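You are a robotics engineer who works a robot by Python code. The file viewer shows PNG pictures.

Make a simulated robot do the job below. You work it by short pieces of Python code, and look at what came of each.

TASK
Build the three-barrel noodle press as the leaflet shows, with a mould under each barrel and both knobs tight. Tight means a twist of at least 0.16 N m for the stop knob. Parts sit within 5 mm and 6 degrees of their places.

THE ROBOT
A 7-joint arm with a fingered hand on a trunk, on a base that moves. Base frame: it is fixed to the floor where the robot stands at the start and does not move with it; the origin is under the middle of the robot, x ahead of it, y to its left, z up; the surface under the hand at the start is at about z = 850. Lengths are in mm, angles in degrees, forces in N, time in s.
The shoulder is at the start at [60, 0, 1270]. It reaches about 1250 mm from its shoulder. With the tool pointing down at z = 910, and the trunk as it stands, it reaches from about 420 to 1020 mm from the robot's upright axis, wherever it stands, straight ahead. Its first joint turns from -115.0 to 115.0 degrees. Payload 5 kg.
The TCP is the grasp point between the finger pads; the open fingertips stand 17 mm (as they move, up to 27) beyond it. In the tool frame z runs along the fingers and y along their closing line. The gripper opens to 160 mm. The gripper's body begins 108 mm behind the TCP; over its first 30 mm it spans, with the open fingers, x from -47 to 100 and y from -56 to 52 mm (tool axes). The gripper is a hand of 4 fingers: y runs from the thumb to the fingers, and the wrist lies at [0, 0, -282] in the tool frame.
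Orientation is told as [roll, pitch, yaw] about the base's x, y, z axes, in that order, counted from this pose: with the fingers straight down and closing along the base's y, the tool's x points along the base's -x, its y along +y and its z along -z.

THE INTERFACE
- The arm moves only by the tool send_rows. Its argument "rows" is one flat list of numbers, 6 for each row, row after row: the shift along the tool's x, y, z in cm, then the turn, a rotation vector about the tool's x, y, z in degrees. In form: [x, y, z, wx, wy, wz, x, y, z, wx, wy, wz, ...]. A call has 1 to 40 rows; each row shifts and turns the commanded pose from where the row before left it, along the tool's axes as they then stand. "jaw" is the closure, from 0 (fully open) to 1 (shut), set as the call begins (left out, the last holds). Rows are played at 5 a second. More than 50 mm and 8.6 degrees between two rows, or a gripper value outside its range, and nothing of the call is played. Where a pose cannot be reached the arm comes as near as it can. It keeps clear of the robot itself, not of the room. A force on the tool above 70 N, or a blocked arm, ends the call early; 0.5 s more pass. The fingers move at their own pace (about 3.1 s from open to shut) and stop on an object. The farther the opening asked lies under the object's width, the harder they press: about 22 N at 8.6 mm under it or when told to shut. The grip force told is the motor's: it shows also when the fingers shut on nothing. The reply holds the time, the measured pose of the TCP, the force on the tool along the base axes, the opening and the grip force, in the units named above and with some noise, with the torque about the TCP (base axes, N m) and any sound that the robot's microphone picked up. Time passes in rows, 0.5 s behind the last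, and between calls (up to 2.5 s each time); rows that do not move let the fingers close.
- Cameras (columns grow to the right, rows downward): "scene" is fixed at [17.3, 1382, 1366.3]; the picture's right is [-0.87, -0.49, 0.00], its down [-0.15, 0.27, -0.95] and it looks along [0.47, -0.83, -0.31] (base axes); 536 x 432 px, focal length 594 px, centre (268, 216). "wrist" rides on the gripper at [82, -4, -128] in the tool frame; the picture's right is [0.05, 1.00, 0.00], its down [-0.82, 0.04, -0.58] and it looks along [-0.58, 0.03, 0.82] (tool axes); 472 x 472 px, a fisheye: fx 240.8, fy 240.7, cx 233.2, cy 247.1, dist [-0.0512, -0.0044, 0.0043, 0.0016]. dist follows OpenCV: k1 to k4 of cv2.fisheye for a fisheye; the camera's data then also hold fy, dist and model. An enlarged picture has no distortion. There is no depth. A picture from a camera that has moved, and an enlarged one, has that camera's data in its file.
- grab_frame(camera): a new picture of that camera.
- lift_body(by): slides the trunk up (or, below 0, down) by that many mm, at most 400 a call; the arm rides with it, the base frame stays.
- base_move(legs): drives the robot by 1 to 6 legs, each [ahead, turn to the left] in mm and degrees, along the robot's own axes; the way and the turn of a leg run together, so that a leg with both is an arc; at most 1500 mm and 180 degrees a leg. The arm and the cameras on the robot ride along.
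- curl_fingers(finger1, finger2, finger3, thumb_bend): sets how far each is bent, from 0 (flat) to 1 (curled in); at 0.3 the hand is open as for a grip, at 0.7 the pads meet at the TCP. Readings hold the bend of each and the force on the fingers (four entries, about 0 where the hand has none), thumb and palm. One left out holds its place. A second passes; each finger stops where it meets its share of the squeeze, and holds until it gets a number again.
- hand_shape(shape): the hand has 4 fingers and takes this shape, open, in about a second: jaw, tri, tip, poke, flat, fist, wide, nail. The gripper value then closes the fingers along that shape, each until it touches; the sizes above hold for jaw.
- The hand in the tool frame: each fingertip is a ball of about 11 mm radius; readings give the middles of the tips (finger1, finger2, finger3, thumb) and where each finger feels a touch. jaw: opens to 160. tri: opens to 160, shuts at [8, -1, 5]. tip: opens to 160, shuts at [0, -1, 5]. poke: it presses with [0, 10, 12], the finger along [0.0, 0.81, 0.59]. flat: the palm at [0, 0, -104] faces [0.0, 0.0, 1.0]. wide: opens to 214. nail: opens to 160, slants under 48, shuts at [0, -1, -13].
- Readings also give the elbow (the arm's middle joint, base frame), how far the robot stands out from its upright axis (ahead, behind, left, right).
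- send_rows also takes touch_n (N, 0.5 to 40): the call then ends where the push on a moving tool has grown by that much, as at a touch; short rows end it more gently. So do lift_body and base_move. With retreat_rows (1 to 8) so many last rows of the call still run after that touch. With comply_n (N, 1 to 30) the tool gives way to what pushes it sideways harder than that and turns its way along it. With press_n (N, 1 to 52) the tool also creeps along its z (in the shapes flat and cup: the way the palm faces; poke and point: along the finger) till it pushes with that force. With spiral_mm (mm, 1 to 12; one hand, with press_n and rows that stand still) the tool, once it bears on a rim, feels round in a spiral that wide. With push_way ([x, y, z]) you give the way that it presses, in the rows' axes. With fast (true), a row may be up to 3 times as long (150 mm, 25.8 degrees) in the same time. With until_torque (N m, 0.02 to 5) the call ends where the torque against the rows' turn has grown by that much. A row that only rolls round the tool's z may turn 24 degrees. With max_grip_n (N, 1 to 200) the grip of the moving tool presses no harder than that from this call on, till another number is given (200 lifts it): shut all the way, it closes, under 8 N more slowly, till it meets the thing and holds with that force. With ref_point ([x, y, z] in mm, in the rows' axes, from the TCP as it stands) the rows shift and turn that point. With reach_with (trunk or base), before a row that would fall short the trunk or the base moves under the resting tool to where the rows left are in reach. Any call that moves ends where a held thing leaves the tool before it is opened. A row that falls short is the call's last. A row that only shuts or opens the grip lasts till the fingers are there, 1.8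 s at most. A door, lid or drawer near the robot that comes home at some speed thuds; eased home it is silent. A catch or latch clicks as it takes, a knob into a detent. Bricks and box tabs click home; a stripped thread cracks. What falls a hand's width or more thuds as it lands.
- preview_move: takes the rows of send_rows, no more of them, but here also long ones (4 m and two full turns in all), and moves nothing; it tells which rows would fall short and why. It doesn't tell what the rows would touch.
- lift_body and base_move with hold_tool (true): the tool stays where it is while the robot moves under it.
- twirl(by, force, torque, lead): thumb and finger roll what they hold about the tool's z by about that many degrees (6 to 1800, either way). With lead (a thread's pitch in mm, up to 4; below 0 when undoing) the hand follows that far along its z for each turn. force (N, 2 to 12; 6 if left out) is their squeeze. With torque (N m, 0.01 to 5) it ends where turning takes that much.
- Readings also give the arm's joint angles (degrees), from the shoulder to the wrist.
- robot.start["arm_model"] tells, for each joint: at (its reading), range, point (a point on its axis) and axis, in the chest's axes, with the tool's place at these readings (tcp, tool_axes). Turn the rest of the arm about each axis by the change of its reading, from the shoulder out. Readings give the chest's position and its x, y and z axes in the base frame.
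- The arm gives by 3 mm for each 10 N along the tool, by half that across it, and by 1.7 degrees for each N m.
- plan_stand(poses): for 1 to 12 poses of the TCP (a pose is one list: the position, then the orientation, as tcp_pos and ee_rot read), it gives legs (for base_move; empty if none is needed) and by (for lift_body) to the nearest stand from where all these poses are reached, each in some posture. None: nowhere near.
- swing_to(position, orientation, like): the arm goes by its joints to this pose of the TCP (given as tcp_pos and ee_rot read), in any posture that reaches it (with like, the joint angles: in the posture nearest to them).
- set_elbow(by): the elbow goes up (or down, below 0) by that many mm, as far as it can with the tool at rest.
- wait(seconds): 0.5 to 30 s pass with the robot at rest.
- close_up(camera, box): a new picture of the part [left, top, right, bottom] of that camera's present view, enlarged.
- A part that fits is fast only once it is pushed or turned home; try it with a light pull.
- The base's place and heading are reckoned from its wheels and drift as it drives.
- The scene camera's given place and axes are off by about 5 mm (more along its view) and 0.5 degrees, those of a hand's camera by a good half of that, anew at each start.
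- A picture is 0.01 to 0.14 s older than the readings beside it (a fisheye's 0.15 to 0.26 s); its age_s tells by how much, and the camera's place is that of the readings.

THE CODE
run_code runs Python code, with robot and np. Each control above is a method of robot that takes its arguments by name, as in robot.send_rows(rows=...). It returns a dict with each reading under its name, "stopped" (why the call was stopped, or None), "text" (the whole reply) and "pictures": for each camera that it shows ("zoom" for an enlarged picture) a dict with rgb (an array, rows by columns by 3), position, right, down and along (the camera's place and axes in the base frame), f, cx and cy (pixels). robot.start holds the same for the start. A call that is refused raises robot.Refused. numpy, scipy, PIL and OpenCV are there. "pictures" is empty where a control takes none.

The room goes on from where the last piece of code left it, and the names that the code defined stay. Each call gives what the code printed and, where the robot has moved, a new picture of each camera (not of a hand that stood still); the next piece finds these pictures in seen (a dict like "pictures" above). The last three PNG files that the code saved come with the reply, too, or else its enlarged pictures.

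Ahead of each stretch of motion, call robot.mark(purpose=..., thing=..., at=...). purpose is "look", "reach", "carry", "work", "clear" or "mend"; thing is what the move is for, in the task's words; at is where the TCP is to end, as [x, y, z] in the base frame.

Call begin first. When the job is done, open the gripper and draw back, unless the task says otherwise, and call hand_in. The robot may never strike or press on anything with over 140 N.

Request:
begin()

```text
The code runs in /workdir/runs/start0.
t: 0.0
tcp_pos: [634.9, 68.0, 1153.7]
ee_rot: [0.0, -0.1, -0.1]
contact_force: [-0.1, 0.1, -0.1]
torque: [0.0, -0.01, 0.03]
gripper_width: 160.1
grasp_force: 0.0
shape: jaw
bend: [0.3, 0.3, 0.3, 0.3]
finger forces: [0.0, 0.1, 0.0, 0.0, 0.0, 0.0]
fingertips: [[29.8, 89.5, 7.5], [-0.6, 89.4, 7.4], [-29.8, 90.0, 6.7], [0.3, -92.1, 4.4]]
joint angles: [16.8, 22.7, 28.4, 113.1, -14.3, 47.6, -70.6]
elbow: [286.4, -48.6, 1717.8]
trunk travel left (down, up): [-625.0, 365.0]
robot x, y, heading: [-0.2, 0.9, 0.1]
stands out: [700.0, 310.0, 350.0, 350.0]
chest position: [0.8, -0.2, 1269.2]
chest axes: [[1.0, 0.0, -0.0001], [0.0, 1.0, -0.0001], [0.0001, 0.0001, 1.0]]
at 0 s; pictures: scene, wrist
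```

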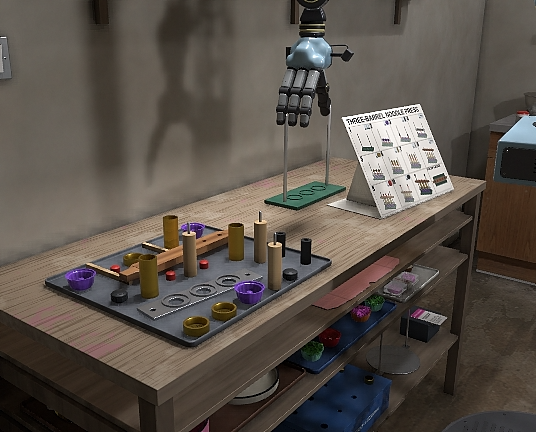

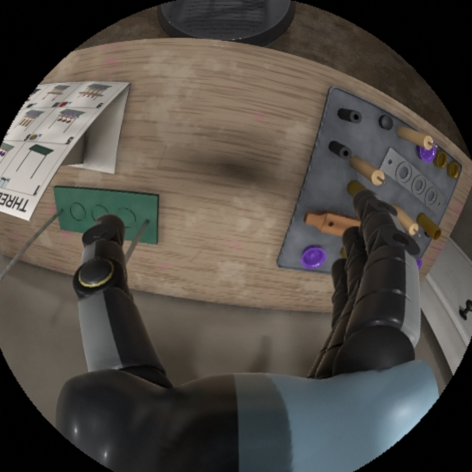

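```python
import json
print(robot.start.keys())
print(robot.start['arm_model'])
for c,p in robot.start['pictures'].items():
    print(c,{k:v for k,v in p.items() if k!='rgb'})
from PIL import Image
def save(p,name):
    Image.fromarray(p['rgb']).save(name)
r=robot.close_up(camera='scene',box=[335,95,465,225])
print({k:v for k,v in r['pictures']['zoom'].items() if k!='rgb'}, r['pictures']['zoom']['rgb'].shape)
save(r['pictures']['zoom'],'leaf.png')
r=robot.close_up(camera='scene',box=[40,190,200,350])
save(r['pictures']['zoom'],'trayL.png')
r=robot.close_up(camera='scene',box=[175,190,335,350])
save(r['pictures']['zoom'],'trayR.png')
```

```text
dict_keys(['stopped', 'text', 't', 'tcp_pos', 'ee_rot', 'contact_force', 'torque', 'gripper_width', 'grasp_force', 'shape', 'bend', 'finger forces', 'fingertips', 'joint angles', 'elbow', 'trunk travel left (down, up)', 'robot x, y, heading', 'stands out', 'chest position', 'chest axes', 'pictures', 'arm_model'])
{'at': [16.81, 22.66, 28.38, 113.1, -14.31, 47.63, -70.57], 'range': [[-112.0, 112.0], [-18.0, 155.0], [-147.0, 147.0], [2.0, 147.0], [-164.0, 164.0], [-115.0, 115.0], [-172.0, 172.0]], 'point': [[59.9, -0.1, -99.9], [59.9, -0.1, 0.1], [115.1, -16.8, 138.3], [283.5, -46.2, 446.1], [416.4, -10.6, 377.7], [634.7, 66.6, 166.5], [634.7, 66.7, 96.5]], 'axis': [[0.0001, 0.0001, -1.0], [0.2892, 0.9573, 0.0001], [0.3688, -0.1115, 0.9228], [-0.1655, 0.969, 0.1832], [0.6966, 0.2464, -0.6738], [-0.3329, 0.943, 0.0006], [-0.0001, 0.0006, -1.0]], 'slides': [False, False, False, False, False, False, False], 'tcp': [634.6, 66.8, -115.2], 'tool_axes': [[-1.0, -0.0003, 0.0001], [-0.0003, 1.0, 0.0006], [-0.0001, 0.0006, -1.0]]}
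scene {'position': array([  17.3, 1382. , 1366.3]), 'right': array([-0.8717, -0.4901,  0.    ]), 'down': array([-0.152 ,  0.2704, -0.9507]), 'along': array([ 0.4659, -0.8287, -0.3102]), 'f': 593.5, 'cx': 268.0, 'cy': 216.0, 'age_s': 0.081}
wrist {'position': array([ 551.6,   63.4, 1282.7]), 'right': array([-5.140e-02,  9.986e-01,  6.000e-04]), 'down': array([0.8147, 0.0416, 0.5784]), 'along': array([ 0.5776,  0.0302, -0.8158]), 'f': 240.8, 'cx': 233.2, 'cy': 247.1, 'fy': 240.7, 'dist': array([-0.0512, -0.0044,  0.0043,  0.0016]), 'model': 'fisheye', 'age_s': 0.223}
{'position': array([  17.3, 1382. , 1366.3]), 'right': array([-0.8717, -0.4901,  0.    ]), 'down': array([-0.152 ,  0.2704, -0.9507]), 'along': array([ 0.4659, -0.8287, -0.3102]), 'f': 1972.1, 'cx': -170.6, 'cy': 402.1, 'age_s': 0.081} (432, 536, 3)
at 0 s; pictures: leaf.png, trayL.png, trayR.png
```

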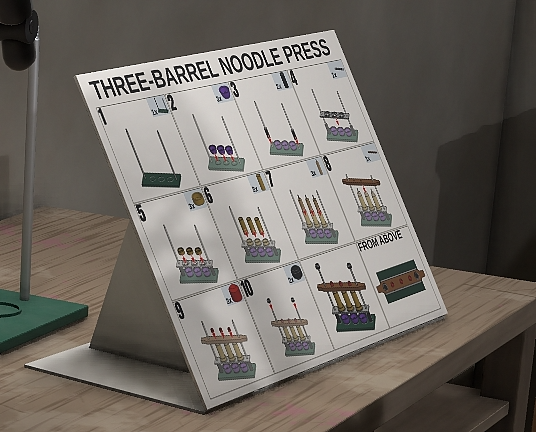

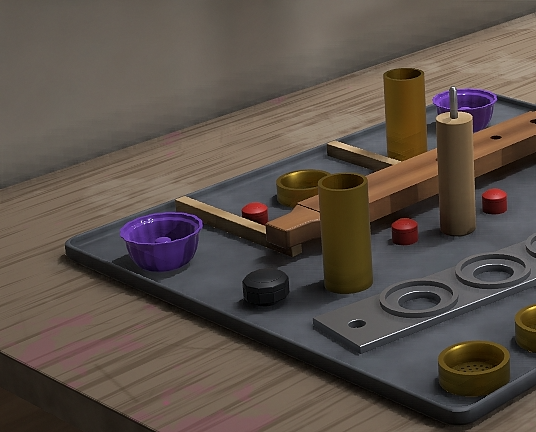

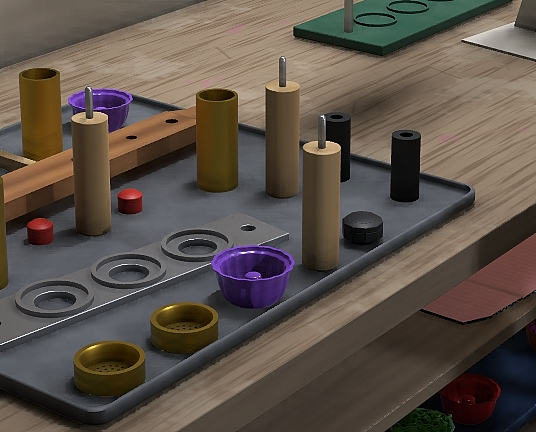

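```python
def zoom(cam,box,name=None,scale=2):
    r=robot.close_up(camera=cam,box=box)
    p=r['pictures']['zoom']
    if name:
        im=Image.fromarray(p['rgb']); im=im.resize((im.width*scale,im.height*scale),Image.LANCZOS); im.save(name)
    return p
zoom('scene',[345,108,400,158],'l1.png')
zoom('scene',[383,103,438,153],'l2.png')
zoom('scene',[355,143,410,188],'l3.png')
```

```text
at 0 s; pictures: l1.png, l2.png, l3.png
```

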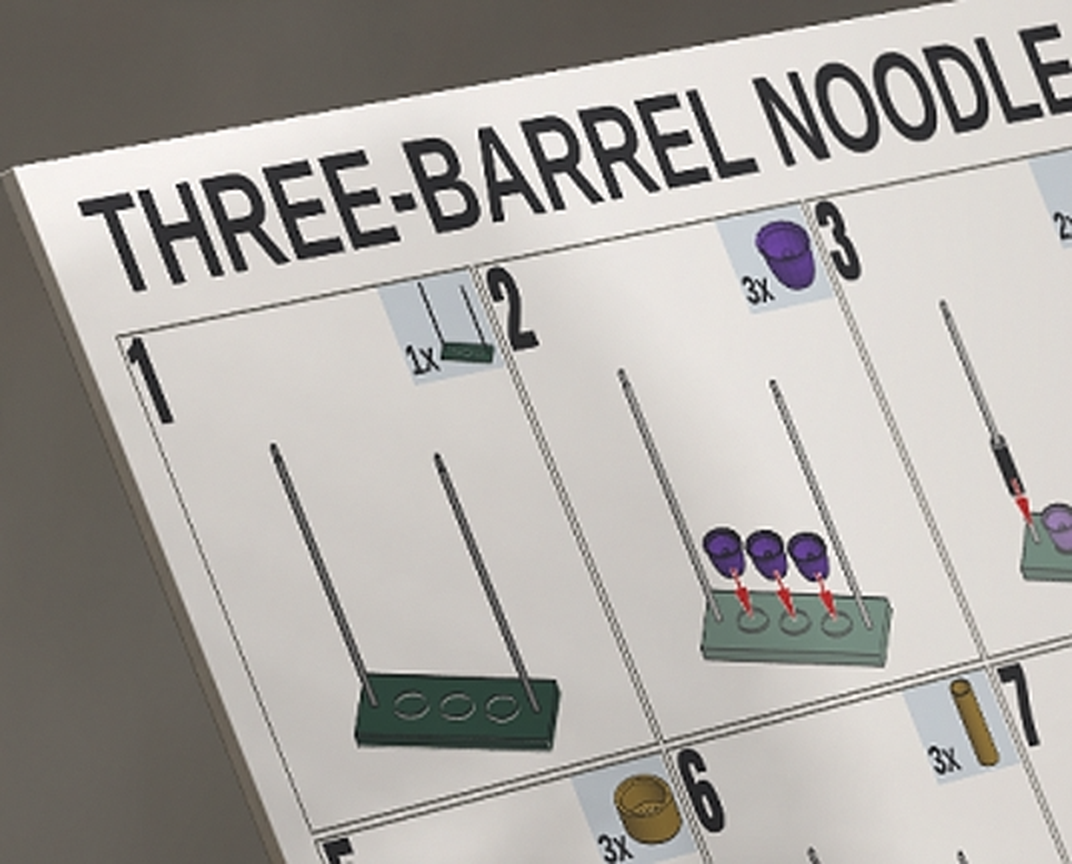

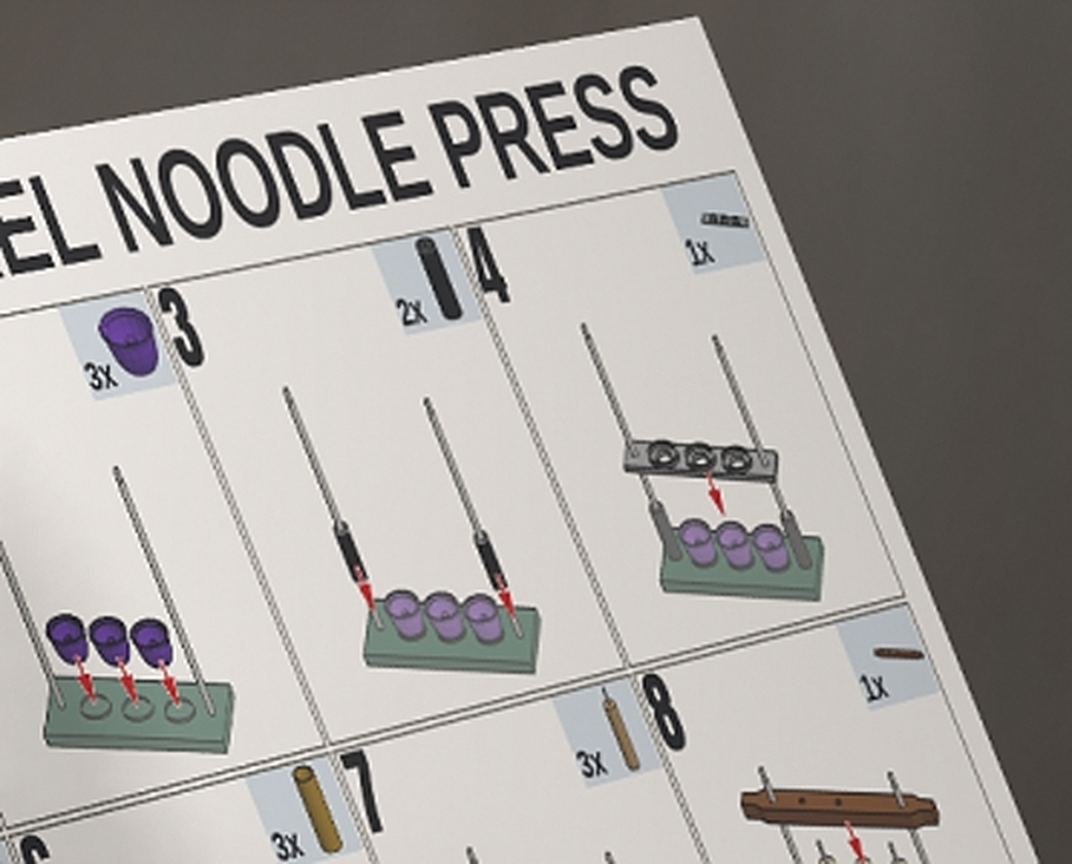

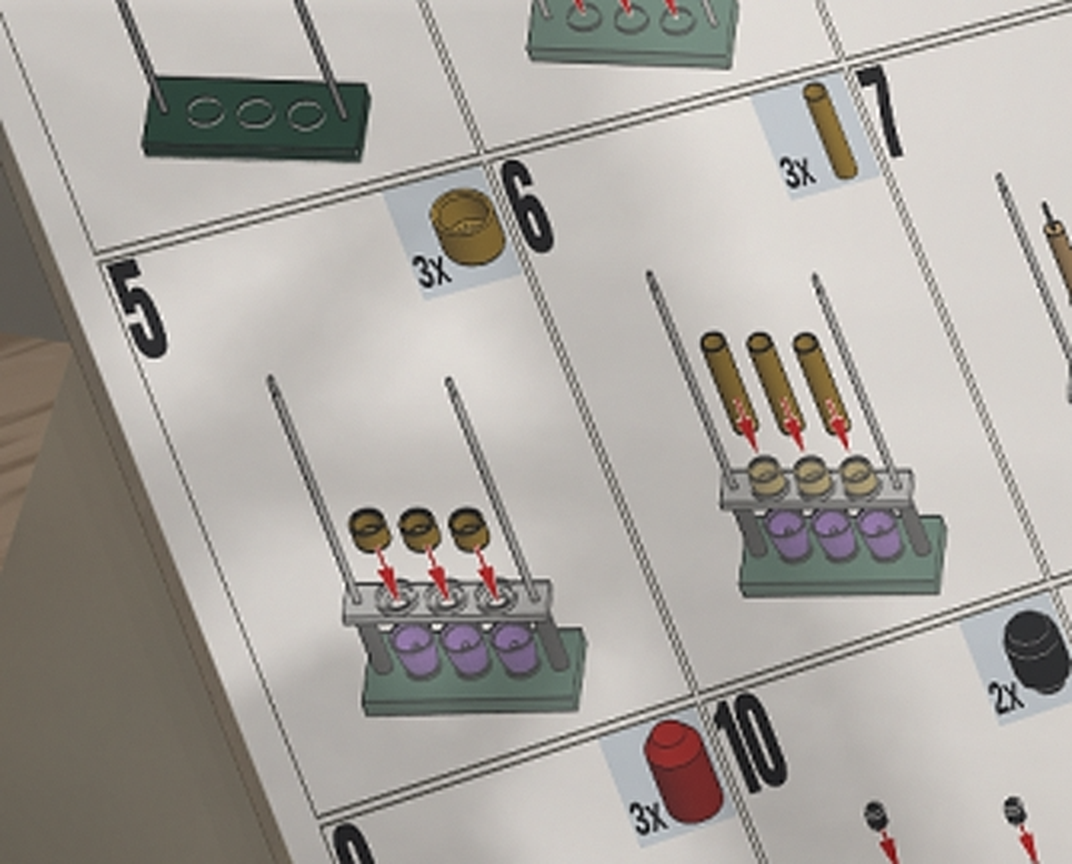

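```python
zoom('scene',[395,133,450,178],'l4.png')
zoom('scene',[365,170,420,215],'l5.png')
zoom('scene',[405,160,460,205],'l6.png')
```

```text
at 0 s; pictures: l4.png, l5.png, l6.png
```

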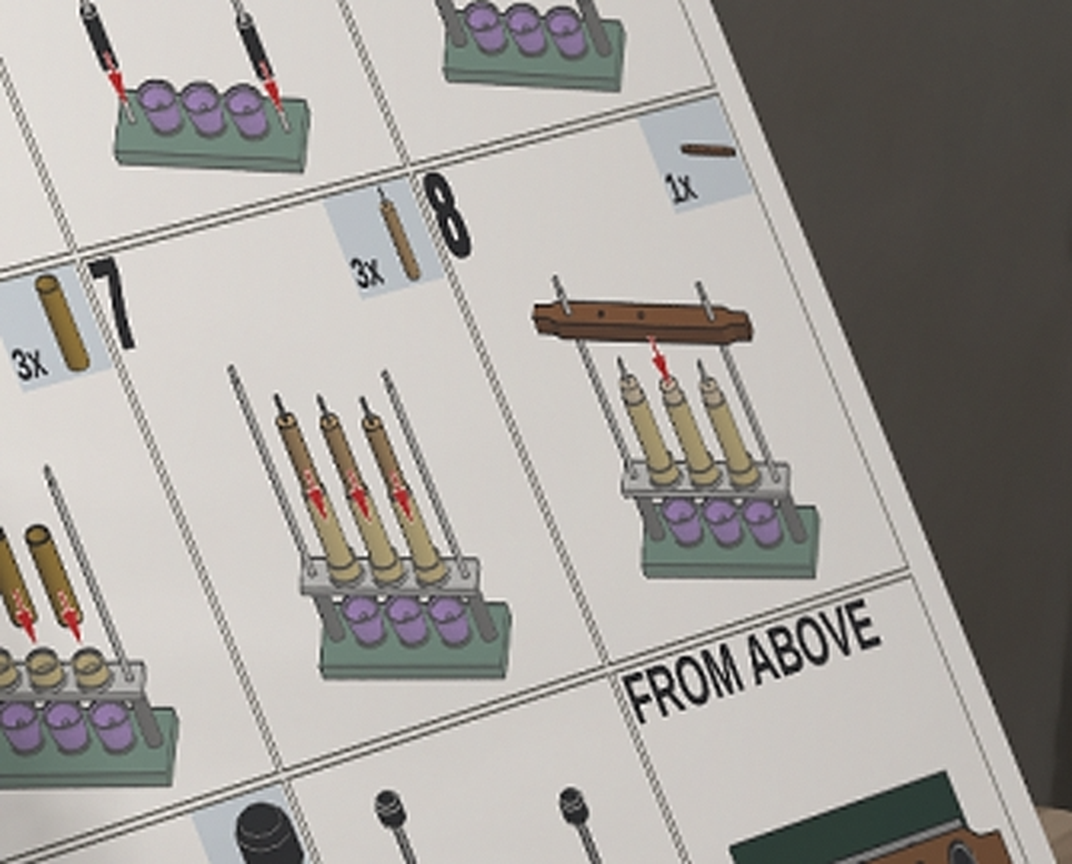

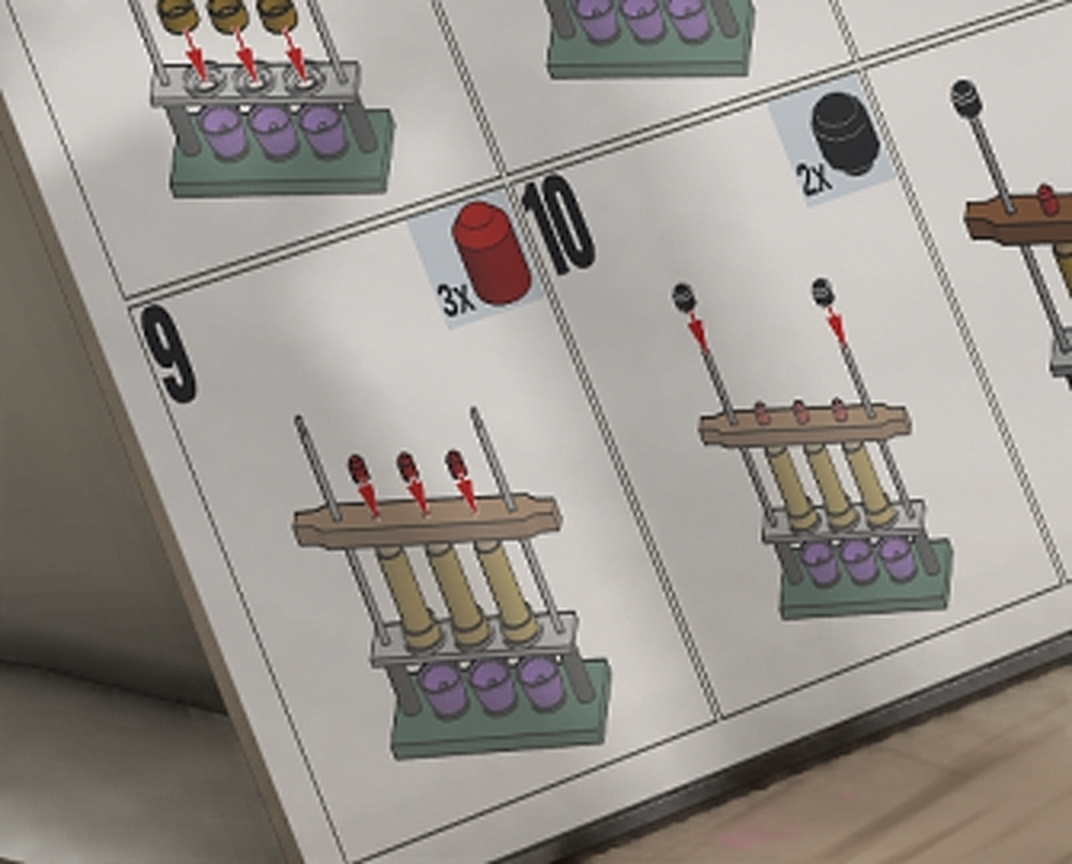

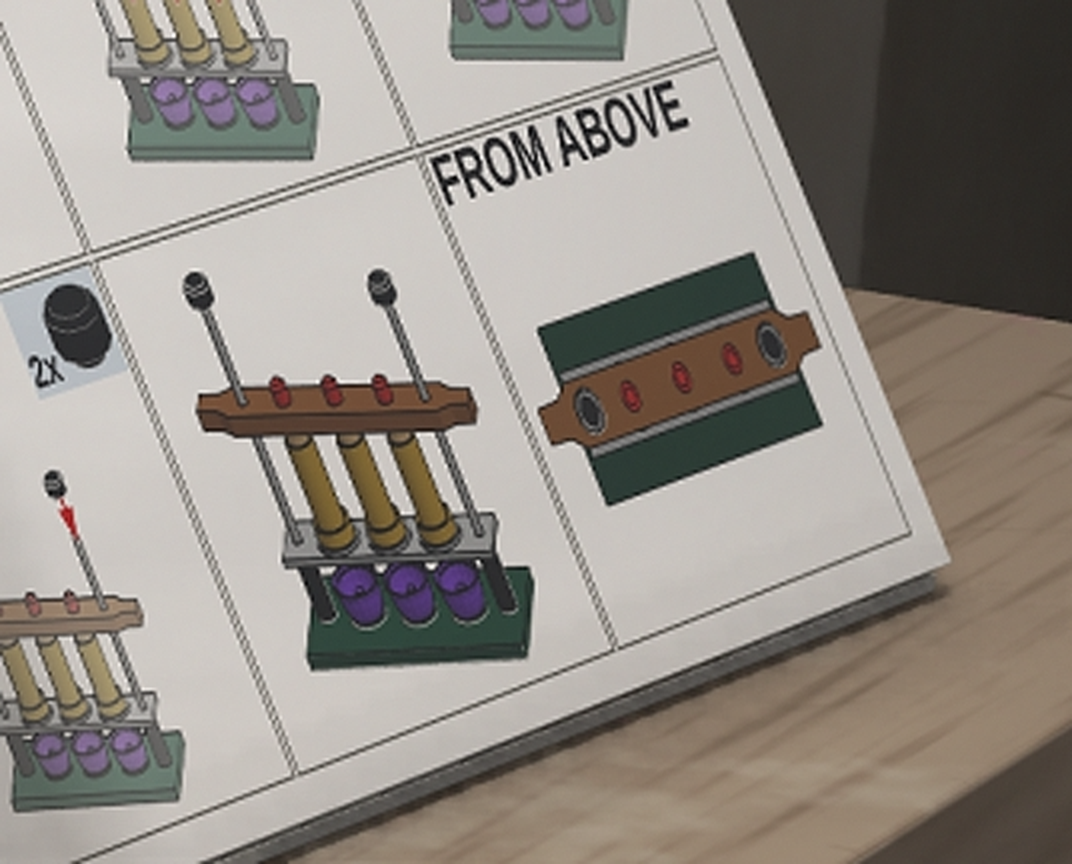

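```python
W={}
W['base0']=zoom('wrist',[20,150,180,290],'w1.png')
W['trayA0']=zoom('wrist',[320,80,472,210],'w2.png')
W['trayB0']=zoom('wrist',[270,170,450,300],'w3.png')
for k,p in W.items(): print(k,{a:v for a,v in p.items() if a!='rgb'},p['rgb'].shape)
```

```text
base0 {'position': array([ 551.6,   63.4, 1282.7]), 'right': array([-5.140e-02,  9.986e-01,  6.000e-04]), 'down': array([0.8147, 0.0416, 0.5784]), 'along': array([ 0.5776,  0.0302, -0.8158]), 'f': 370.1, 'cx': 555.6, 'cy': 311.8, 'age_s': 0.223} (472, 472, 3)
trayA0 {'position': array([ 551.6,   63.4, 1282.7]), 'right': array([-5.140e-02,  9.986e-01,  6.000e-04]), 'down': array([0.8147, 0.0416, 0.5784]), 'along': array([ 0.5776,  0.0302, -0.8158]), 'f': 238.4, 'cx': -39.4, 'cy': 511.0, 'age_s': 0.223} (472, 472, 3)
trayB0 {'position': array([ 551.6,   63.4, 1282.7]), 'right': array([-5.140e-02,  9.986e-01,  6.000e-04]), 'down': array([0.8147, 0.0416, 0.5784]), 'along': array([ 0.5776,  0.0302, -0.8158]), 'f': 354.3, 'cx': -54.9, 'cy': 267.9, 'age_s': 0.223} (472, 472, 3)
at 0 s; pictures: w1.png, w2.png, w3.png
```

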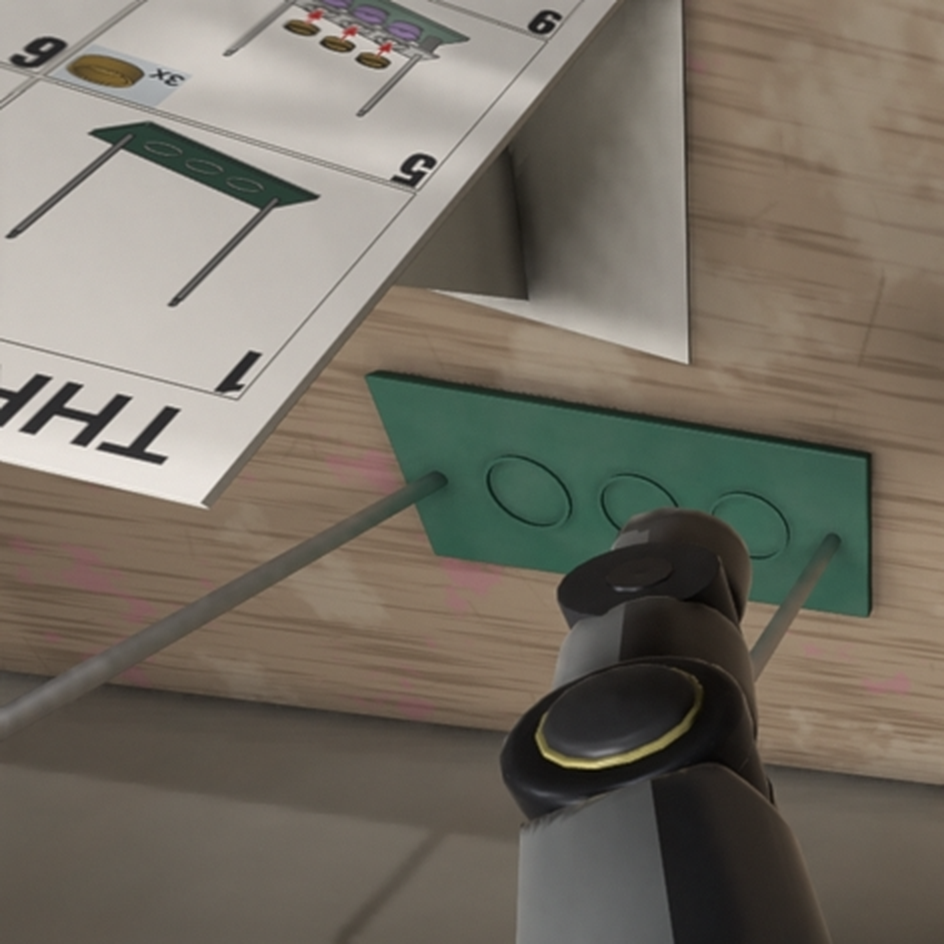

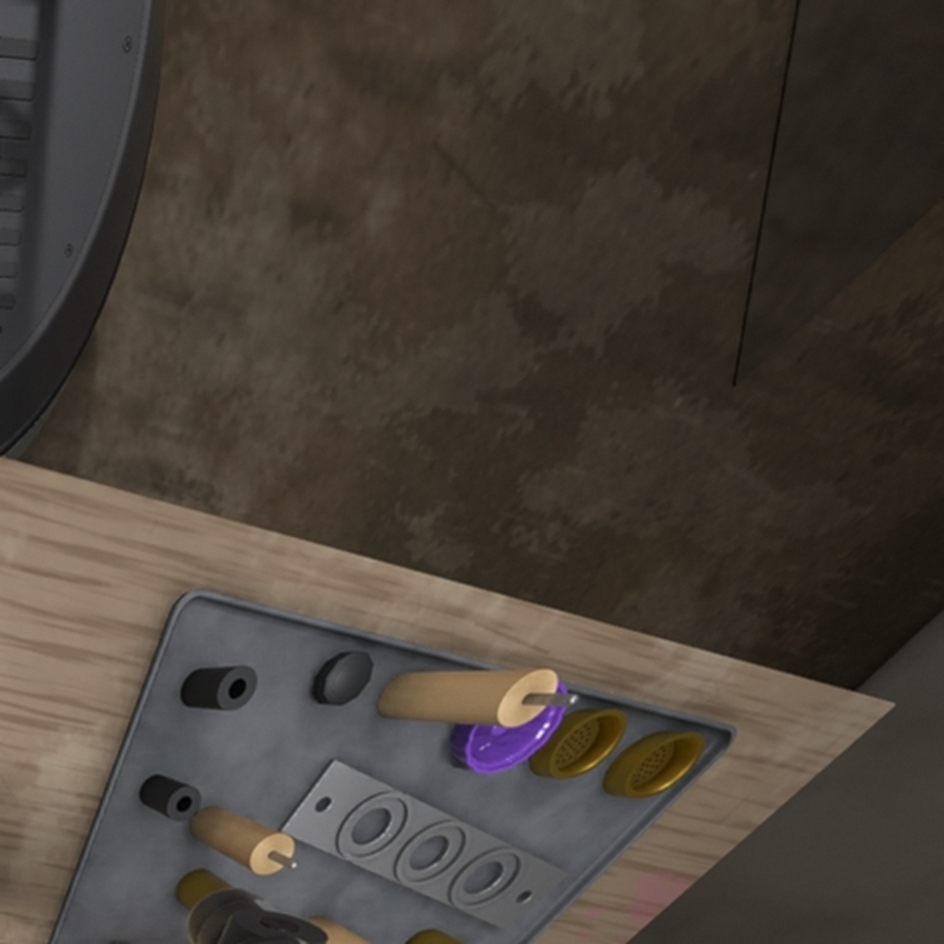

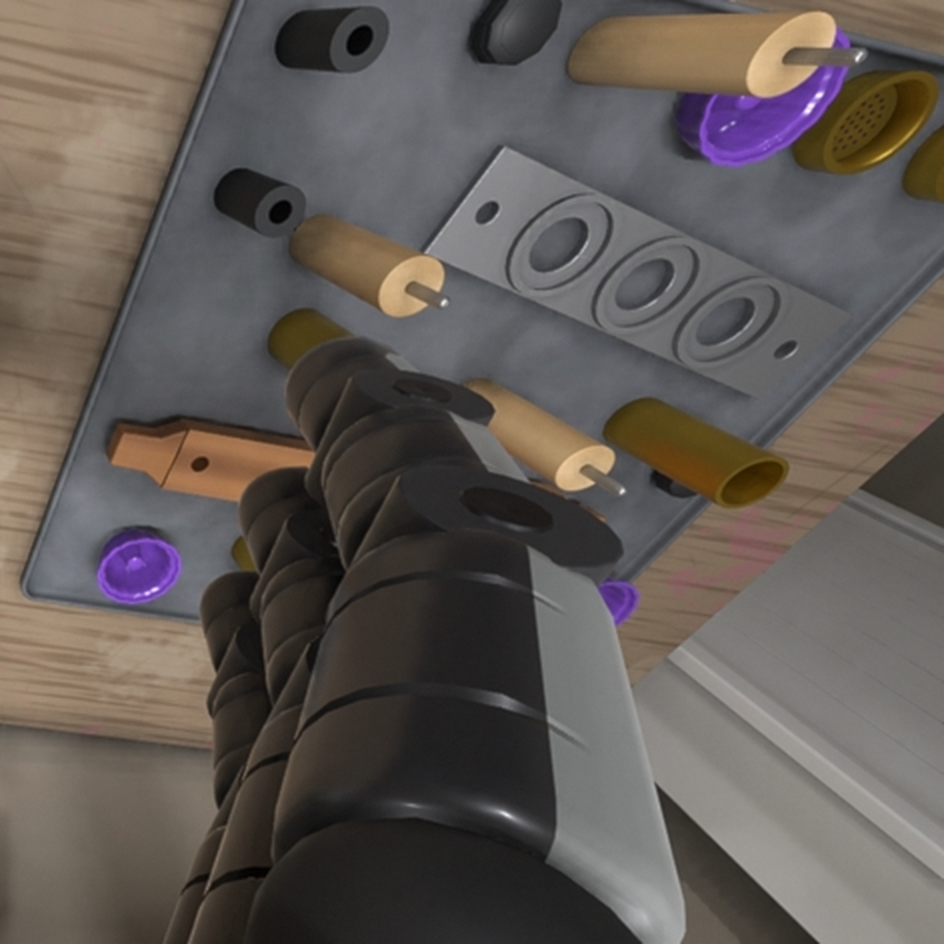

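```python
S={}
S['base']=zoom('scene',[255,160,355,225],'s1.png')
S['top']=zoom('scene',[265,20,365,120],'s2.png')
S['all']=zoom('scene',[200,0,400,230],'s3.png')
```

```text
at 0 s; pictures: s1.png, s2.png, s3.png
```

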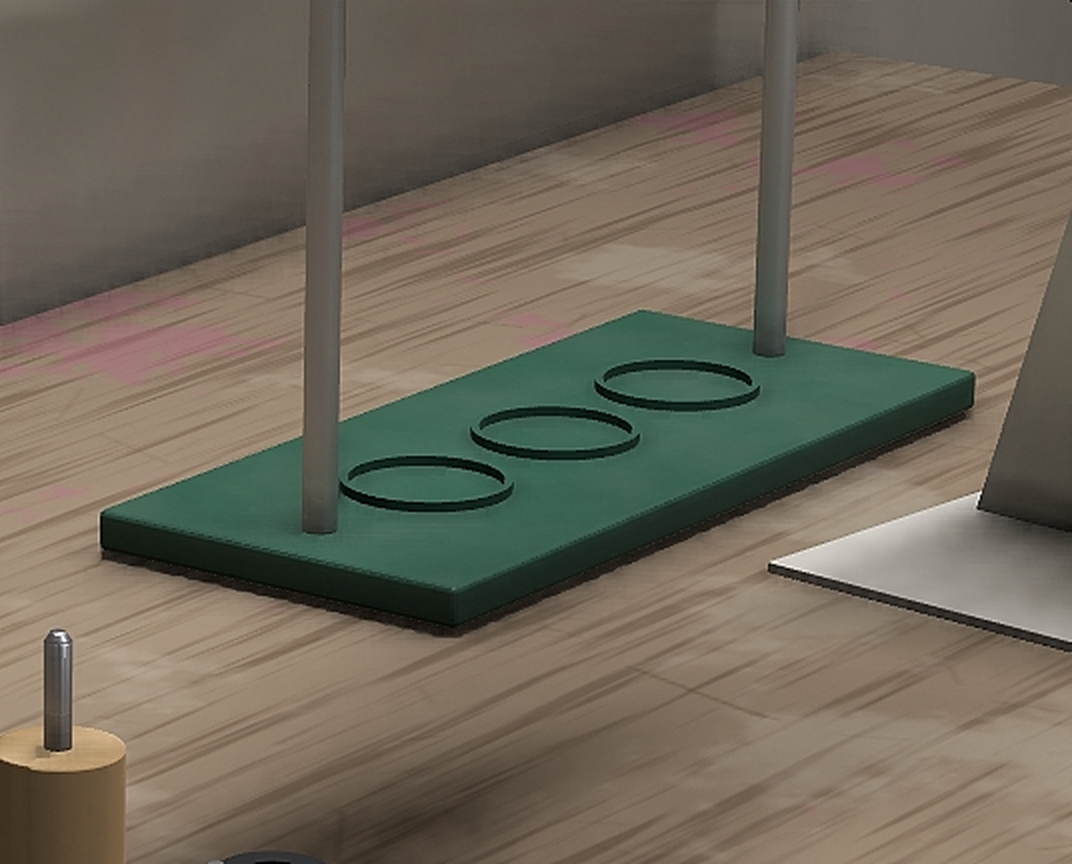

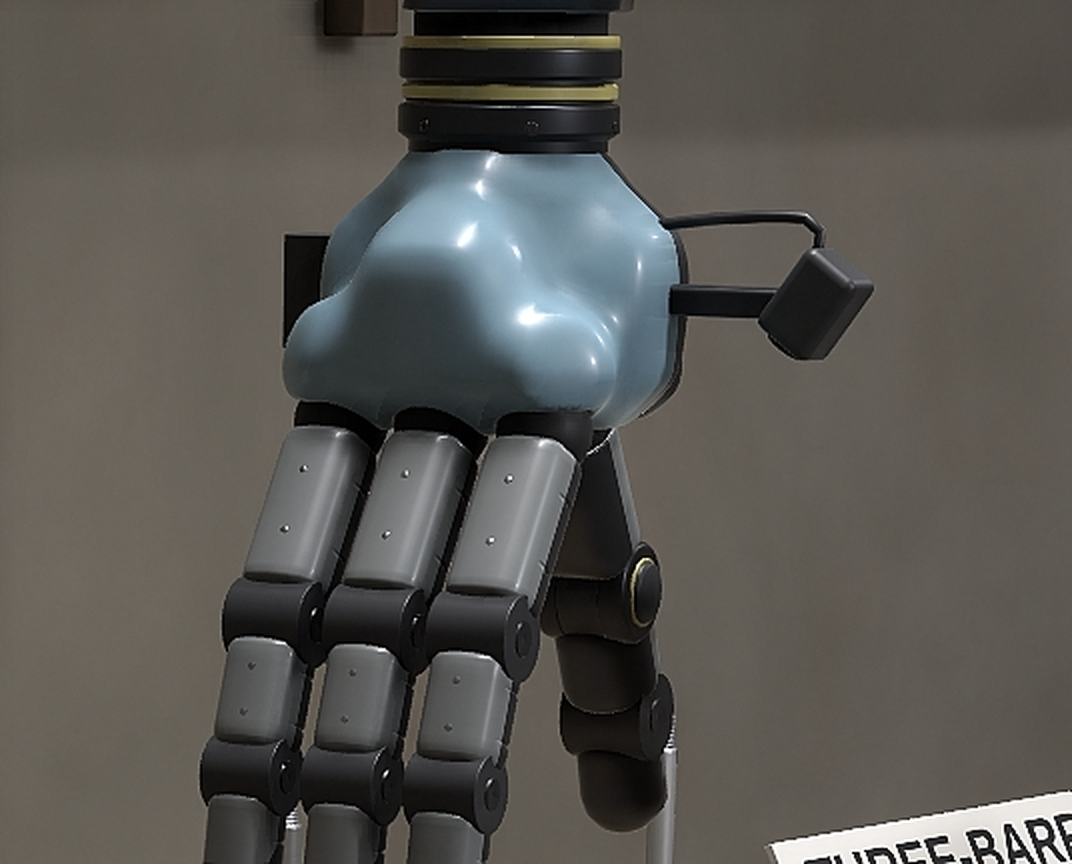

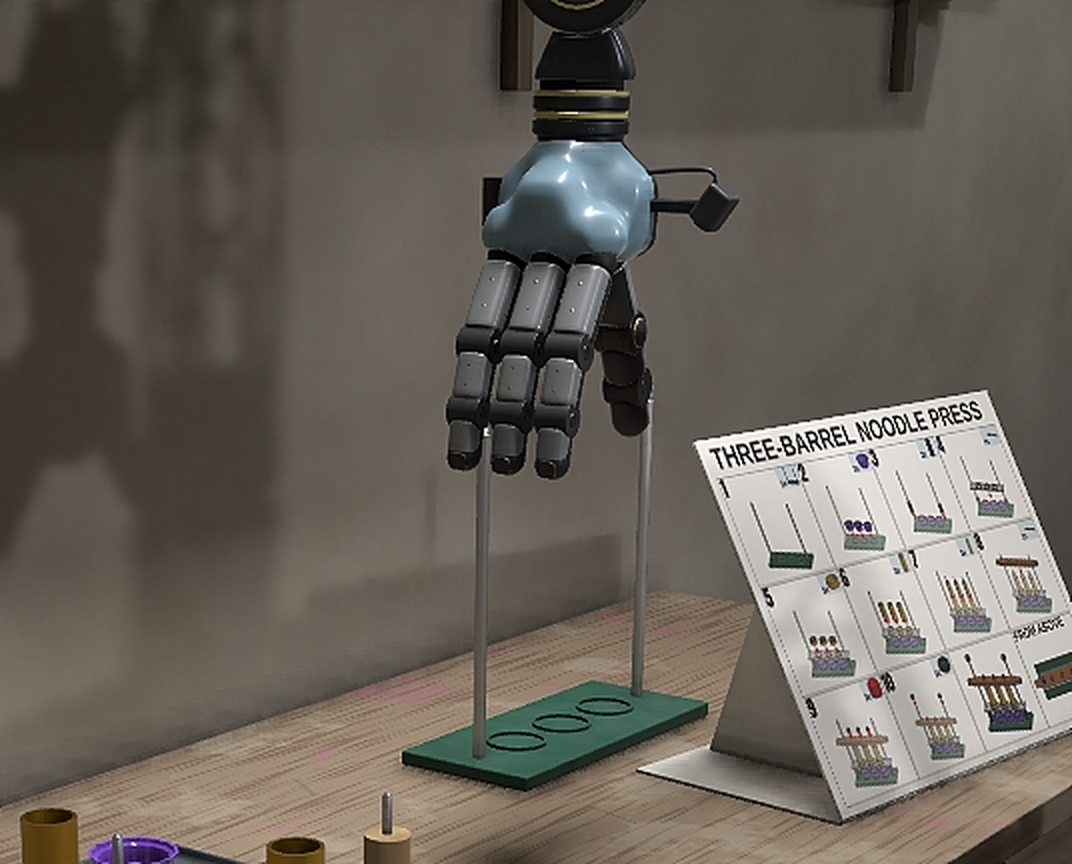

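```python
import numpy as np, cv2, pickle
from scipy.spatial.transform import Rotation as Rot
from scipy.optimize import least_squares
from PIL import Image, ImageDraw
np.set_printoptions(precision=2,suppress=True,linewidth=160)
def camR(p): return np.array([p['right'],p['down'],p['along']],float).T
def ray(p,u,v):
    if p.get('model')=='fisheye':
        x=(u-p['cx'])/p['f']; y=(v-p['cy'])/p['fy']; rd=np.hypot(x,y); k=p['dist']; th=rd
        for _ in range(20):
            th=th-(th*(1+k[0]*th**2+k[1]*th**4+k[2]*th**6+k[3]*th**8)-rd)/(1+3*k[0]*th**2+5*k[1]*th**4+7*k[2]*th**6+9*k[3]*th**8)
        d=np.array([np.sin(th)*x/rd,np.sin(th)*y/rd,np.cos(th)])
    else:
        d=np.array([(u-p['cx'])/p['f'],(v-p['cy'])/p['f'],1.0])
    d=camR(p)@d
    return np.array(p['position'],float),d/np.linalg.norm(d)
def proj(p,X):
    X=np.asarray(X,float); c=(X-np.array(p['position']))@np.linalg.inv(camR(p)).T
    if p.get('model')=='fisheye':
        r=np.hypot(c[...,0],c[...,1]); th=np.arctan2(r,c[...,2]); k=p['dist']
        td=th*(1+k[0]*th**2+k[1]*th**4+k[2]*th**6+k[3]*th**8)
        return np.stack([p['cx']+p['f']*td*c[...,0]/r,p['cy']+p['fy']*td*c[...,1]/r],-1)
    return np.stack([p['cx']+p['f']*c[...,0]/c[...,2],p['cy']+p['f']*c[...,1]/c[...,2]],-1)
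def onz(p,u,v,z,s=1):
    o,d=ray(p,u/s,v/s); return o+d*(z-o[2])/d[2]
def tri(rays):
    A=np.zeros((3,3));b=np.zeros(3)
    for o,d in rays:
        M=np.eye(3)-np.outer(d,d);A+=M;b+=M@o
    X=np.linalg.solve(A,b)
    return X,[round(float(np.linalg.norm(np.cross(X-o,d))),2) for o,d in rays]
def r2(p,u,v): return ray(p,u/2,v/2)
# base corners / posts
print('post near',tri([r2(S['base'],320,528),r2(W['base0'],833,541)]))
print('post far',tri([r2(S['base'],769,352),r2(W['base0'],437,481)]))
print('corner +y,-x',tri([r2(S['base'],456,591),r2(W['base0'],868,455)]))
print('corner +y,+x',tri([r2(S['base'],101,513),r2(W['base0'],868,615)]))
print('corner -y,-x',tri([r2(S['base'],973,373),r2(W['base0'],366,376)]))
print('corner -y,+x',tri([r2(S['base'],641,310),r2(W['base0'],436,554)]))
print('ring far',tri([r2(S['base'],677,382),r2(W['base0'],528,491)]))
S['tL']=zoom('scene',[40,200,190,320],'s1.png')
S['tM']=zoom('scene',[130,200,250,300],'s2.png')
S['tR']=zoom('scene',[215,200,335,310],'s3.png')
```

```text
post near (array([ 793.47, -102.46,  864.46]), [1.42, 1.42])
post far (array([ 763.71, -337.09,  863.7 ]), [1.01, 1.01])
corner +y,-x (array([735.16, -71.98, 863.23]), [2.54, 2.54])
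corner +y,+x (array([853.45, -88.52, 862.78]), [2.8, 2.8])
corner -y,-x (array([ 700.97, -346.71,  863.38]), [1.33, 1.33])
corner -y,+x (array([ 816.98, -361.64,  864.06]), [1.89, 1.89])
ring far (array([ 767.41, -281.56,  866.75]), [2.31, 2.31])
at 0 s; pictures: s1.png, s2.png, s3.png
```

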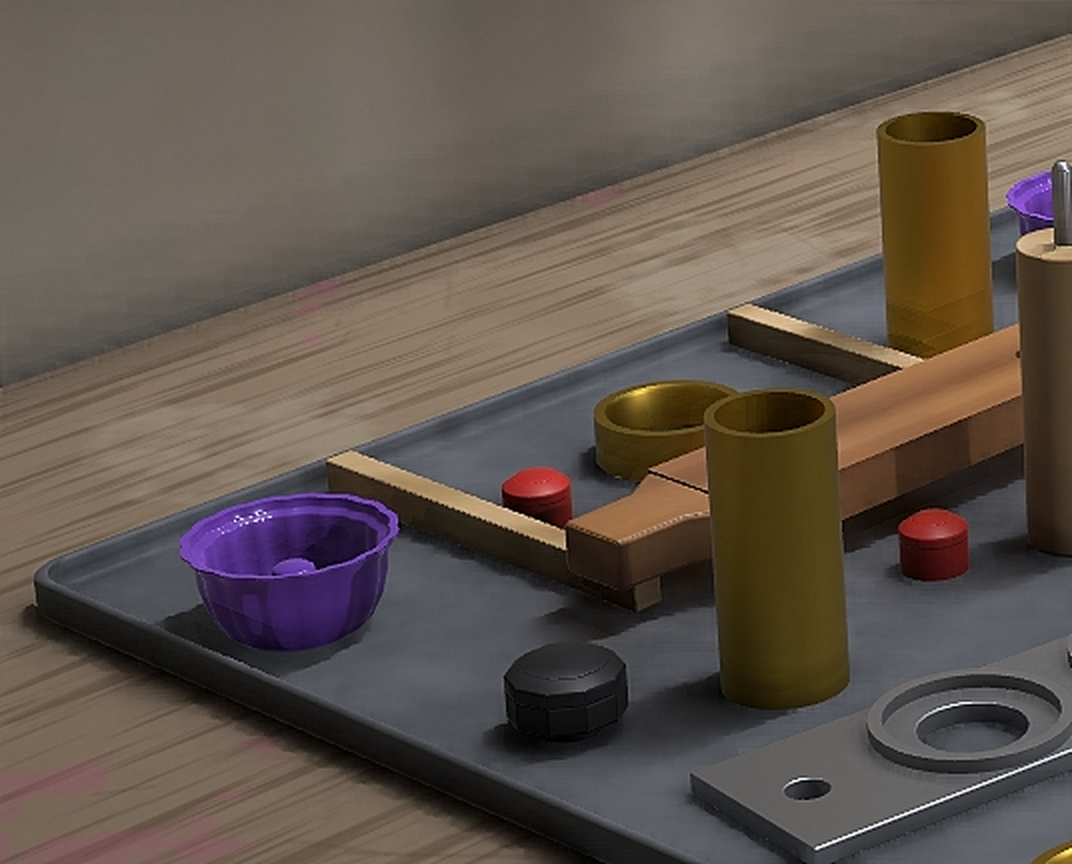

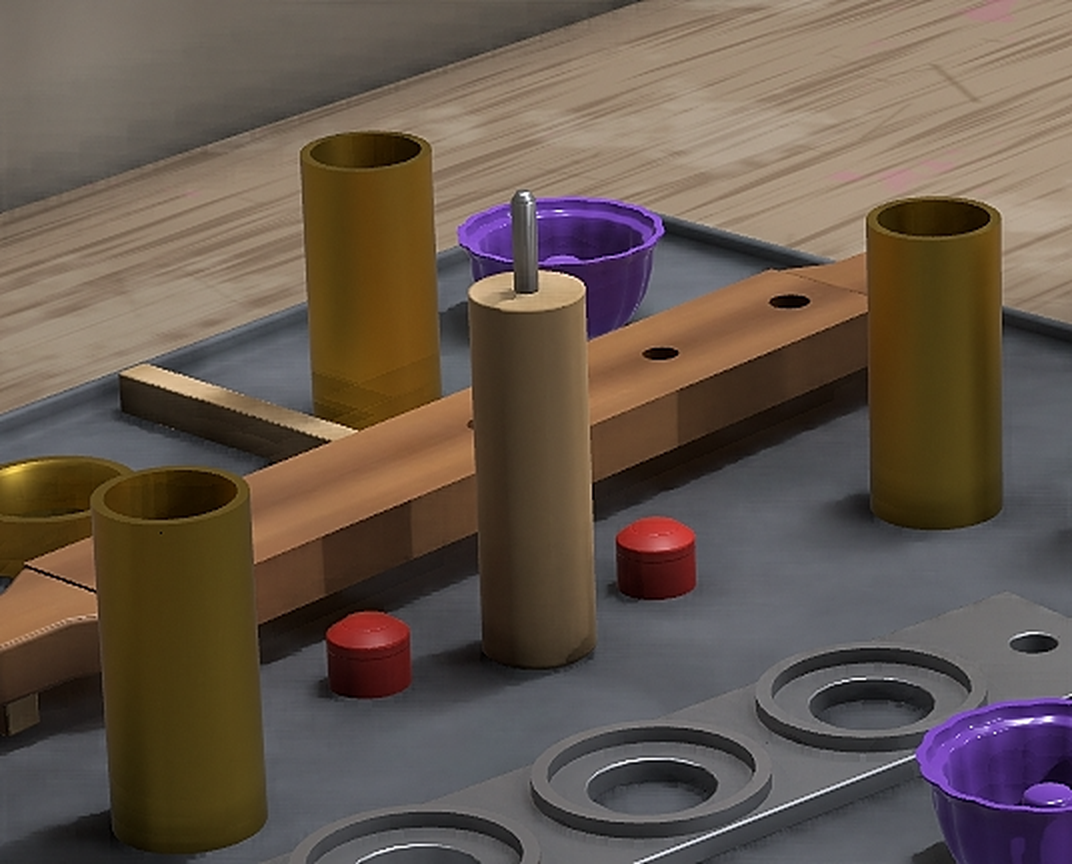

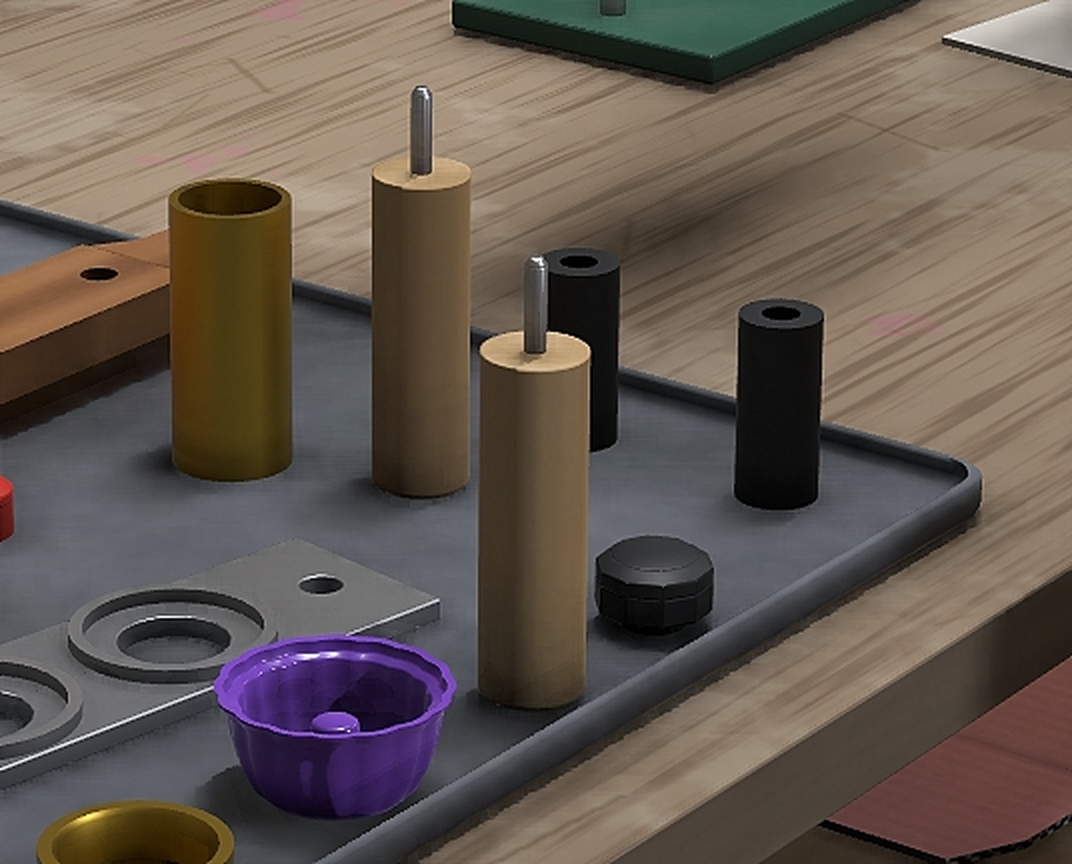

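```python
A=W['trayA0'];B=W['trayB0']
print('pinA (front)',tri([r2(S['tR'],536,259),r2(B,862,56)]))
print('plungerA top',tri([r2(S['tR'],535,351),r2(B,791,55)]))
print('pinB',tri([r2(S['tR'],422,88),r2(B,445,302)]))
print('plungerB top',tri([r2(S['tR'],421,173),r2(B,412,286)]))
print('pinC',tri([r2(S['tM'],524,192),r2(B,623,491)]))
print('plungerC top',tri([r2(S['tM'],527,291),r2(B,585,468)]))
print('spacer1',tri([r2(S['tR'],781,313),r2(B,359,39)]))
print('spacer2',tri([r2(S['tR'],578,262),r2(B,280,211)]))
print('barrelL',tri([r2(S['tM'],170,494),r2(B,753,480)]))
print('bar hole',tri([r2(S['tM'],790,301),r2(B,200,464)]))
print('plate hole R',tri([r2(S['tR'],321,584),r2(B,487,212)]))
print('plate hole L',tri([r2(S['tL'],807,788),r2(B,786,349)]))
print('mould back',tri([r2(S['tM'],561,232),r2(B,139,568)]))
print('mould front',tri([r2(S['tR'],336,685),r2(B,774,95)]))
S['bar']=zoom('scene',[110,225,200,285],'s1.png')
S['front']=zoom('scene',[165,270,275,350],'s2.png')
S['bar2']=zoom('scene',[175,215,255,275],'s3.png')
```

```text
pinA (front) (array([541.75, 417.58, 972.31]), [1.86, 1.86])
plungerA top (array([541.98, 417.45, 947.67]), [1.87, 1.87])
pinB (array([636.32, 310.82, 972.62]), [2.05, 2.05])
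plungerB top (array([636.46, 311.36, 947.85]), [2.0, 2.0])
pinC (array([726.14, 451.52, 973.04]), [2.43, 2.43])
plungerC top (array([726.47, 451.83, 948.25]), [2.17, 2.17])
spacer1 (array([545.02, 266.96, 908.84]), [2.05, 2.05])
spacer2 (array([614.45, 258.38, 908.86]), [2.14, 2.14])
barrelL (array([737.14, 569.88, 934.6 ]), [3.05, 3.05])
bar hole (array([770.11, 276.26, 882.79]), [2.14, 2.14])
plate hole R (array([617.14, 398.42, 860.16]), [2.31, 2.31])
plate hole L (array([683.94, 625.09, 860.77]), [2.61, 2.61])
mould back (array([858.93, 259.83, 881.74]), [3.54, 3.54])
mould front (array([556.04, 491.41, 882.03]), [2.47, 2.47])
at 0 s; pictures: s1.png, s2.png, s3.png
```

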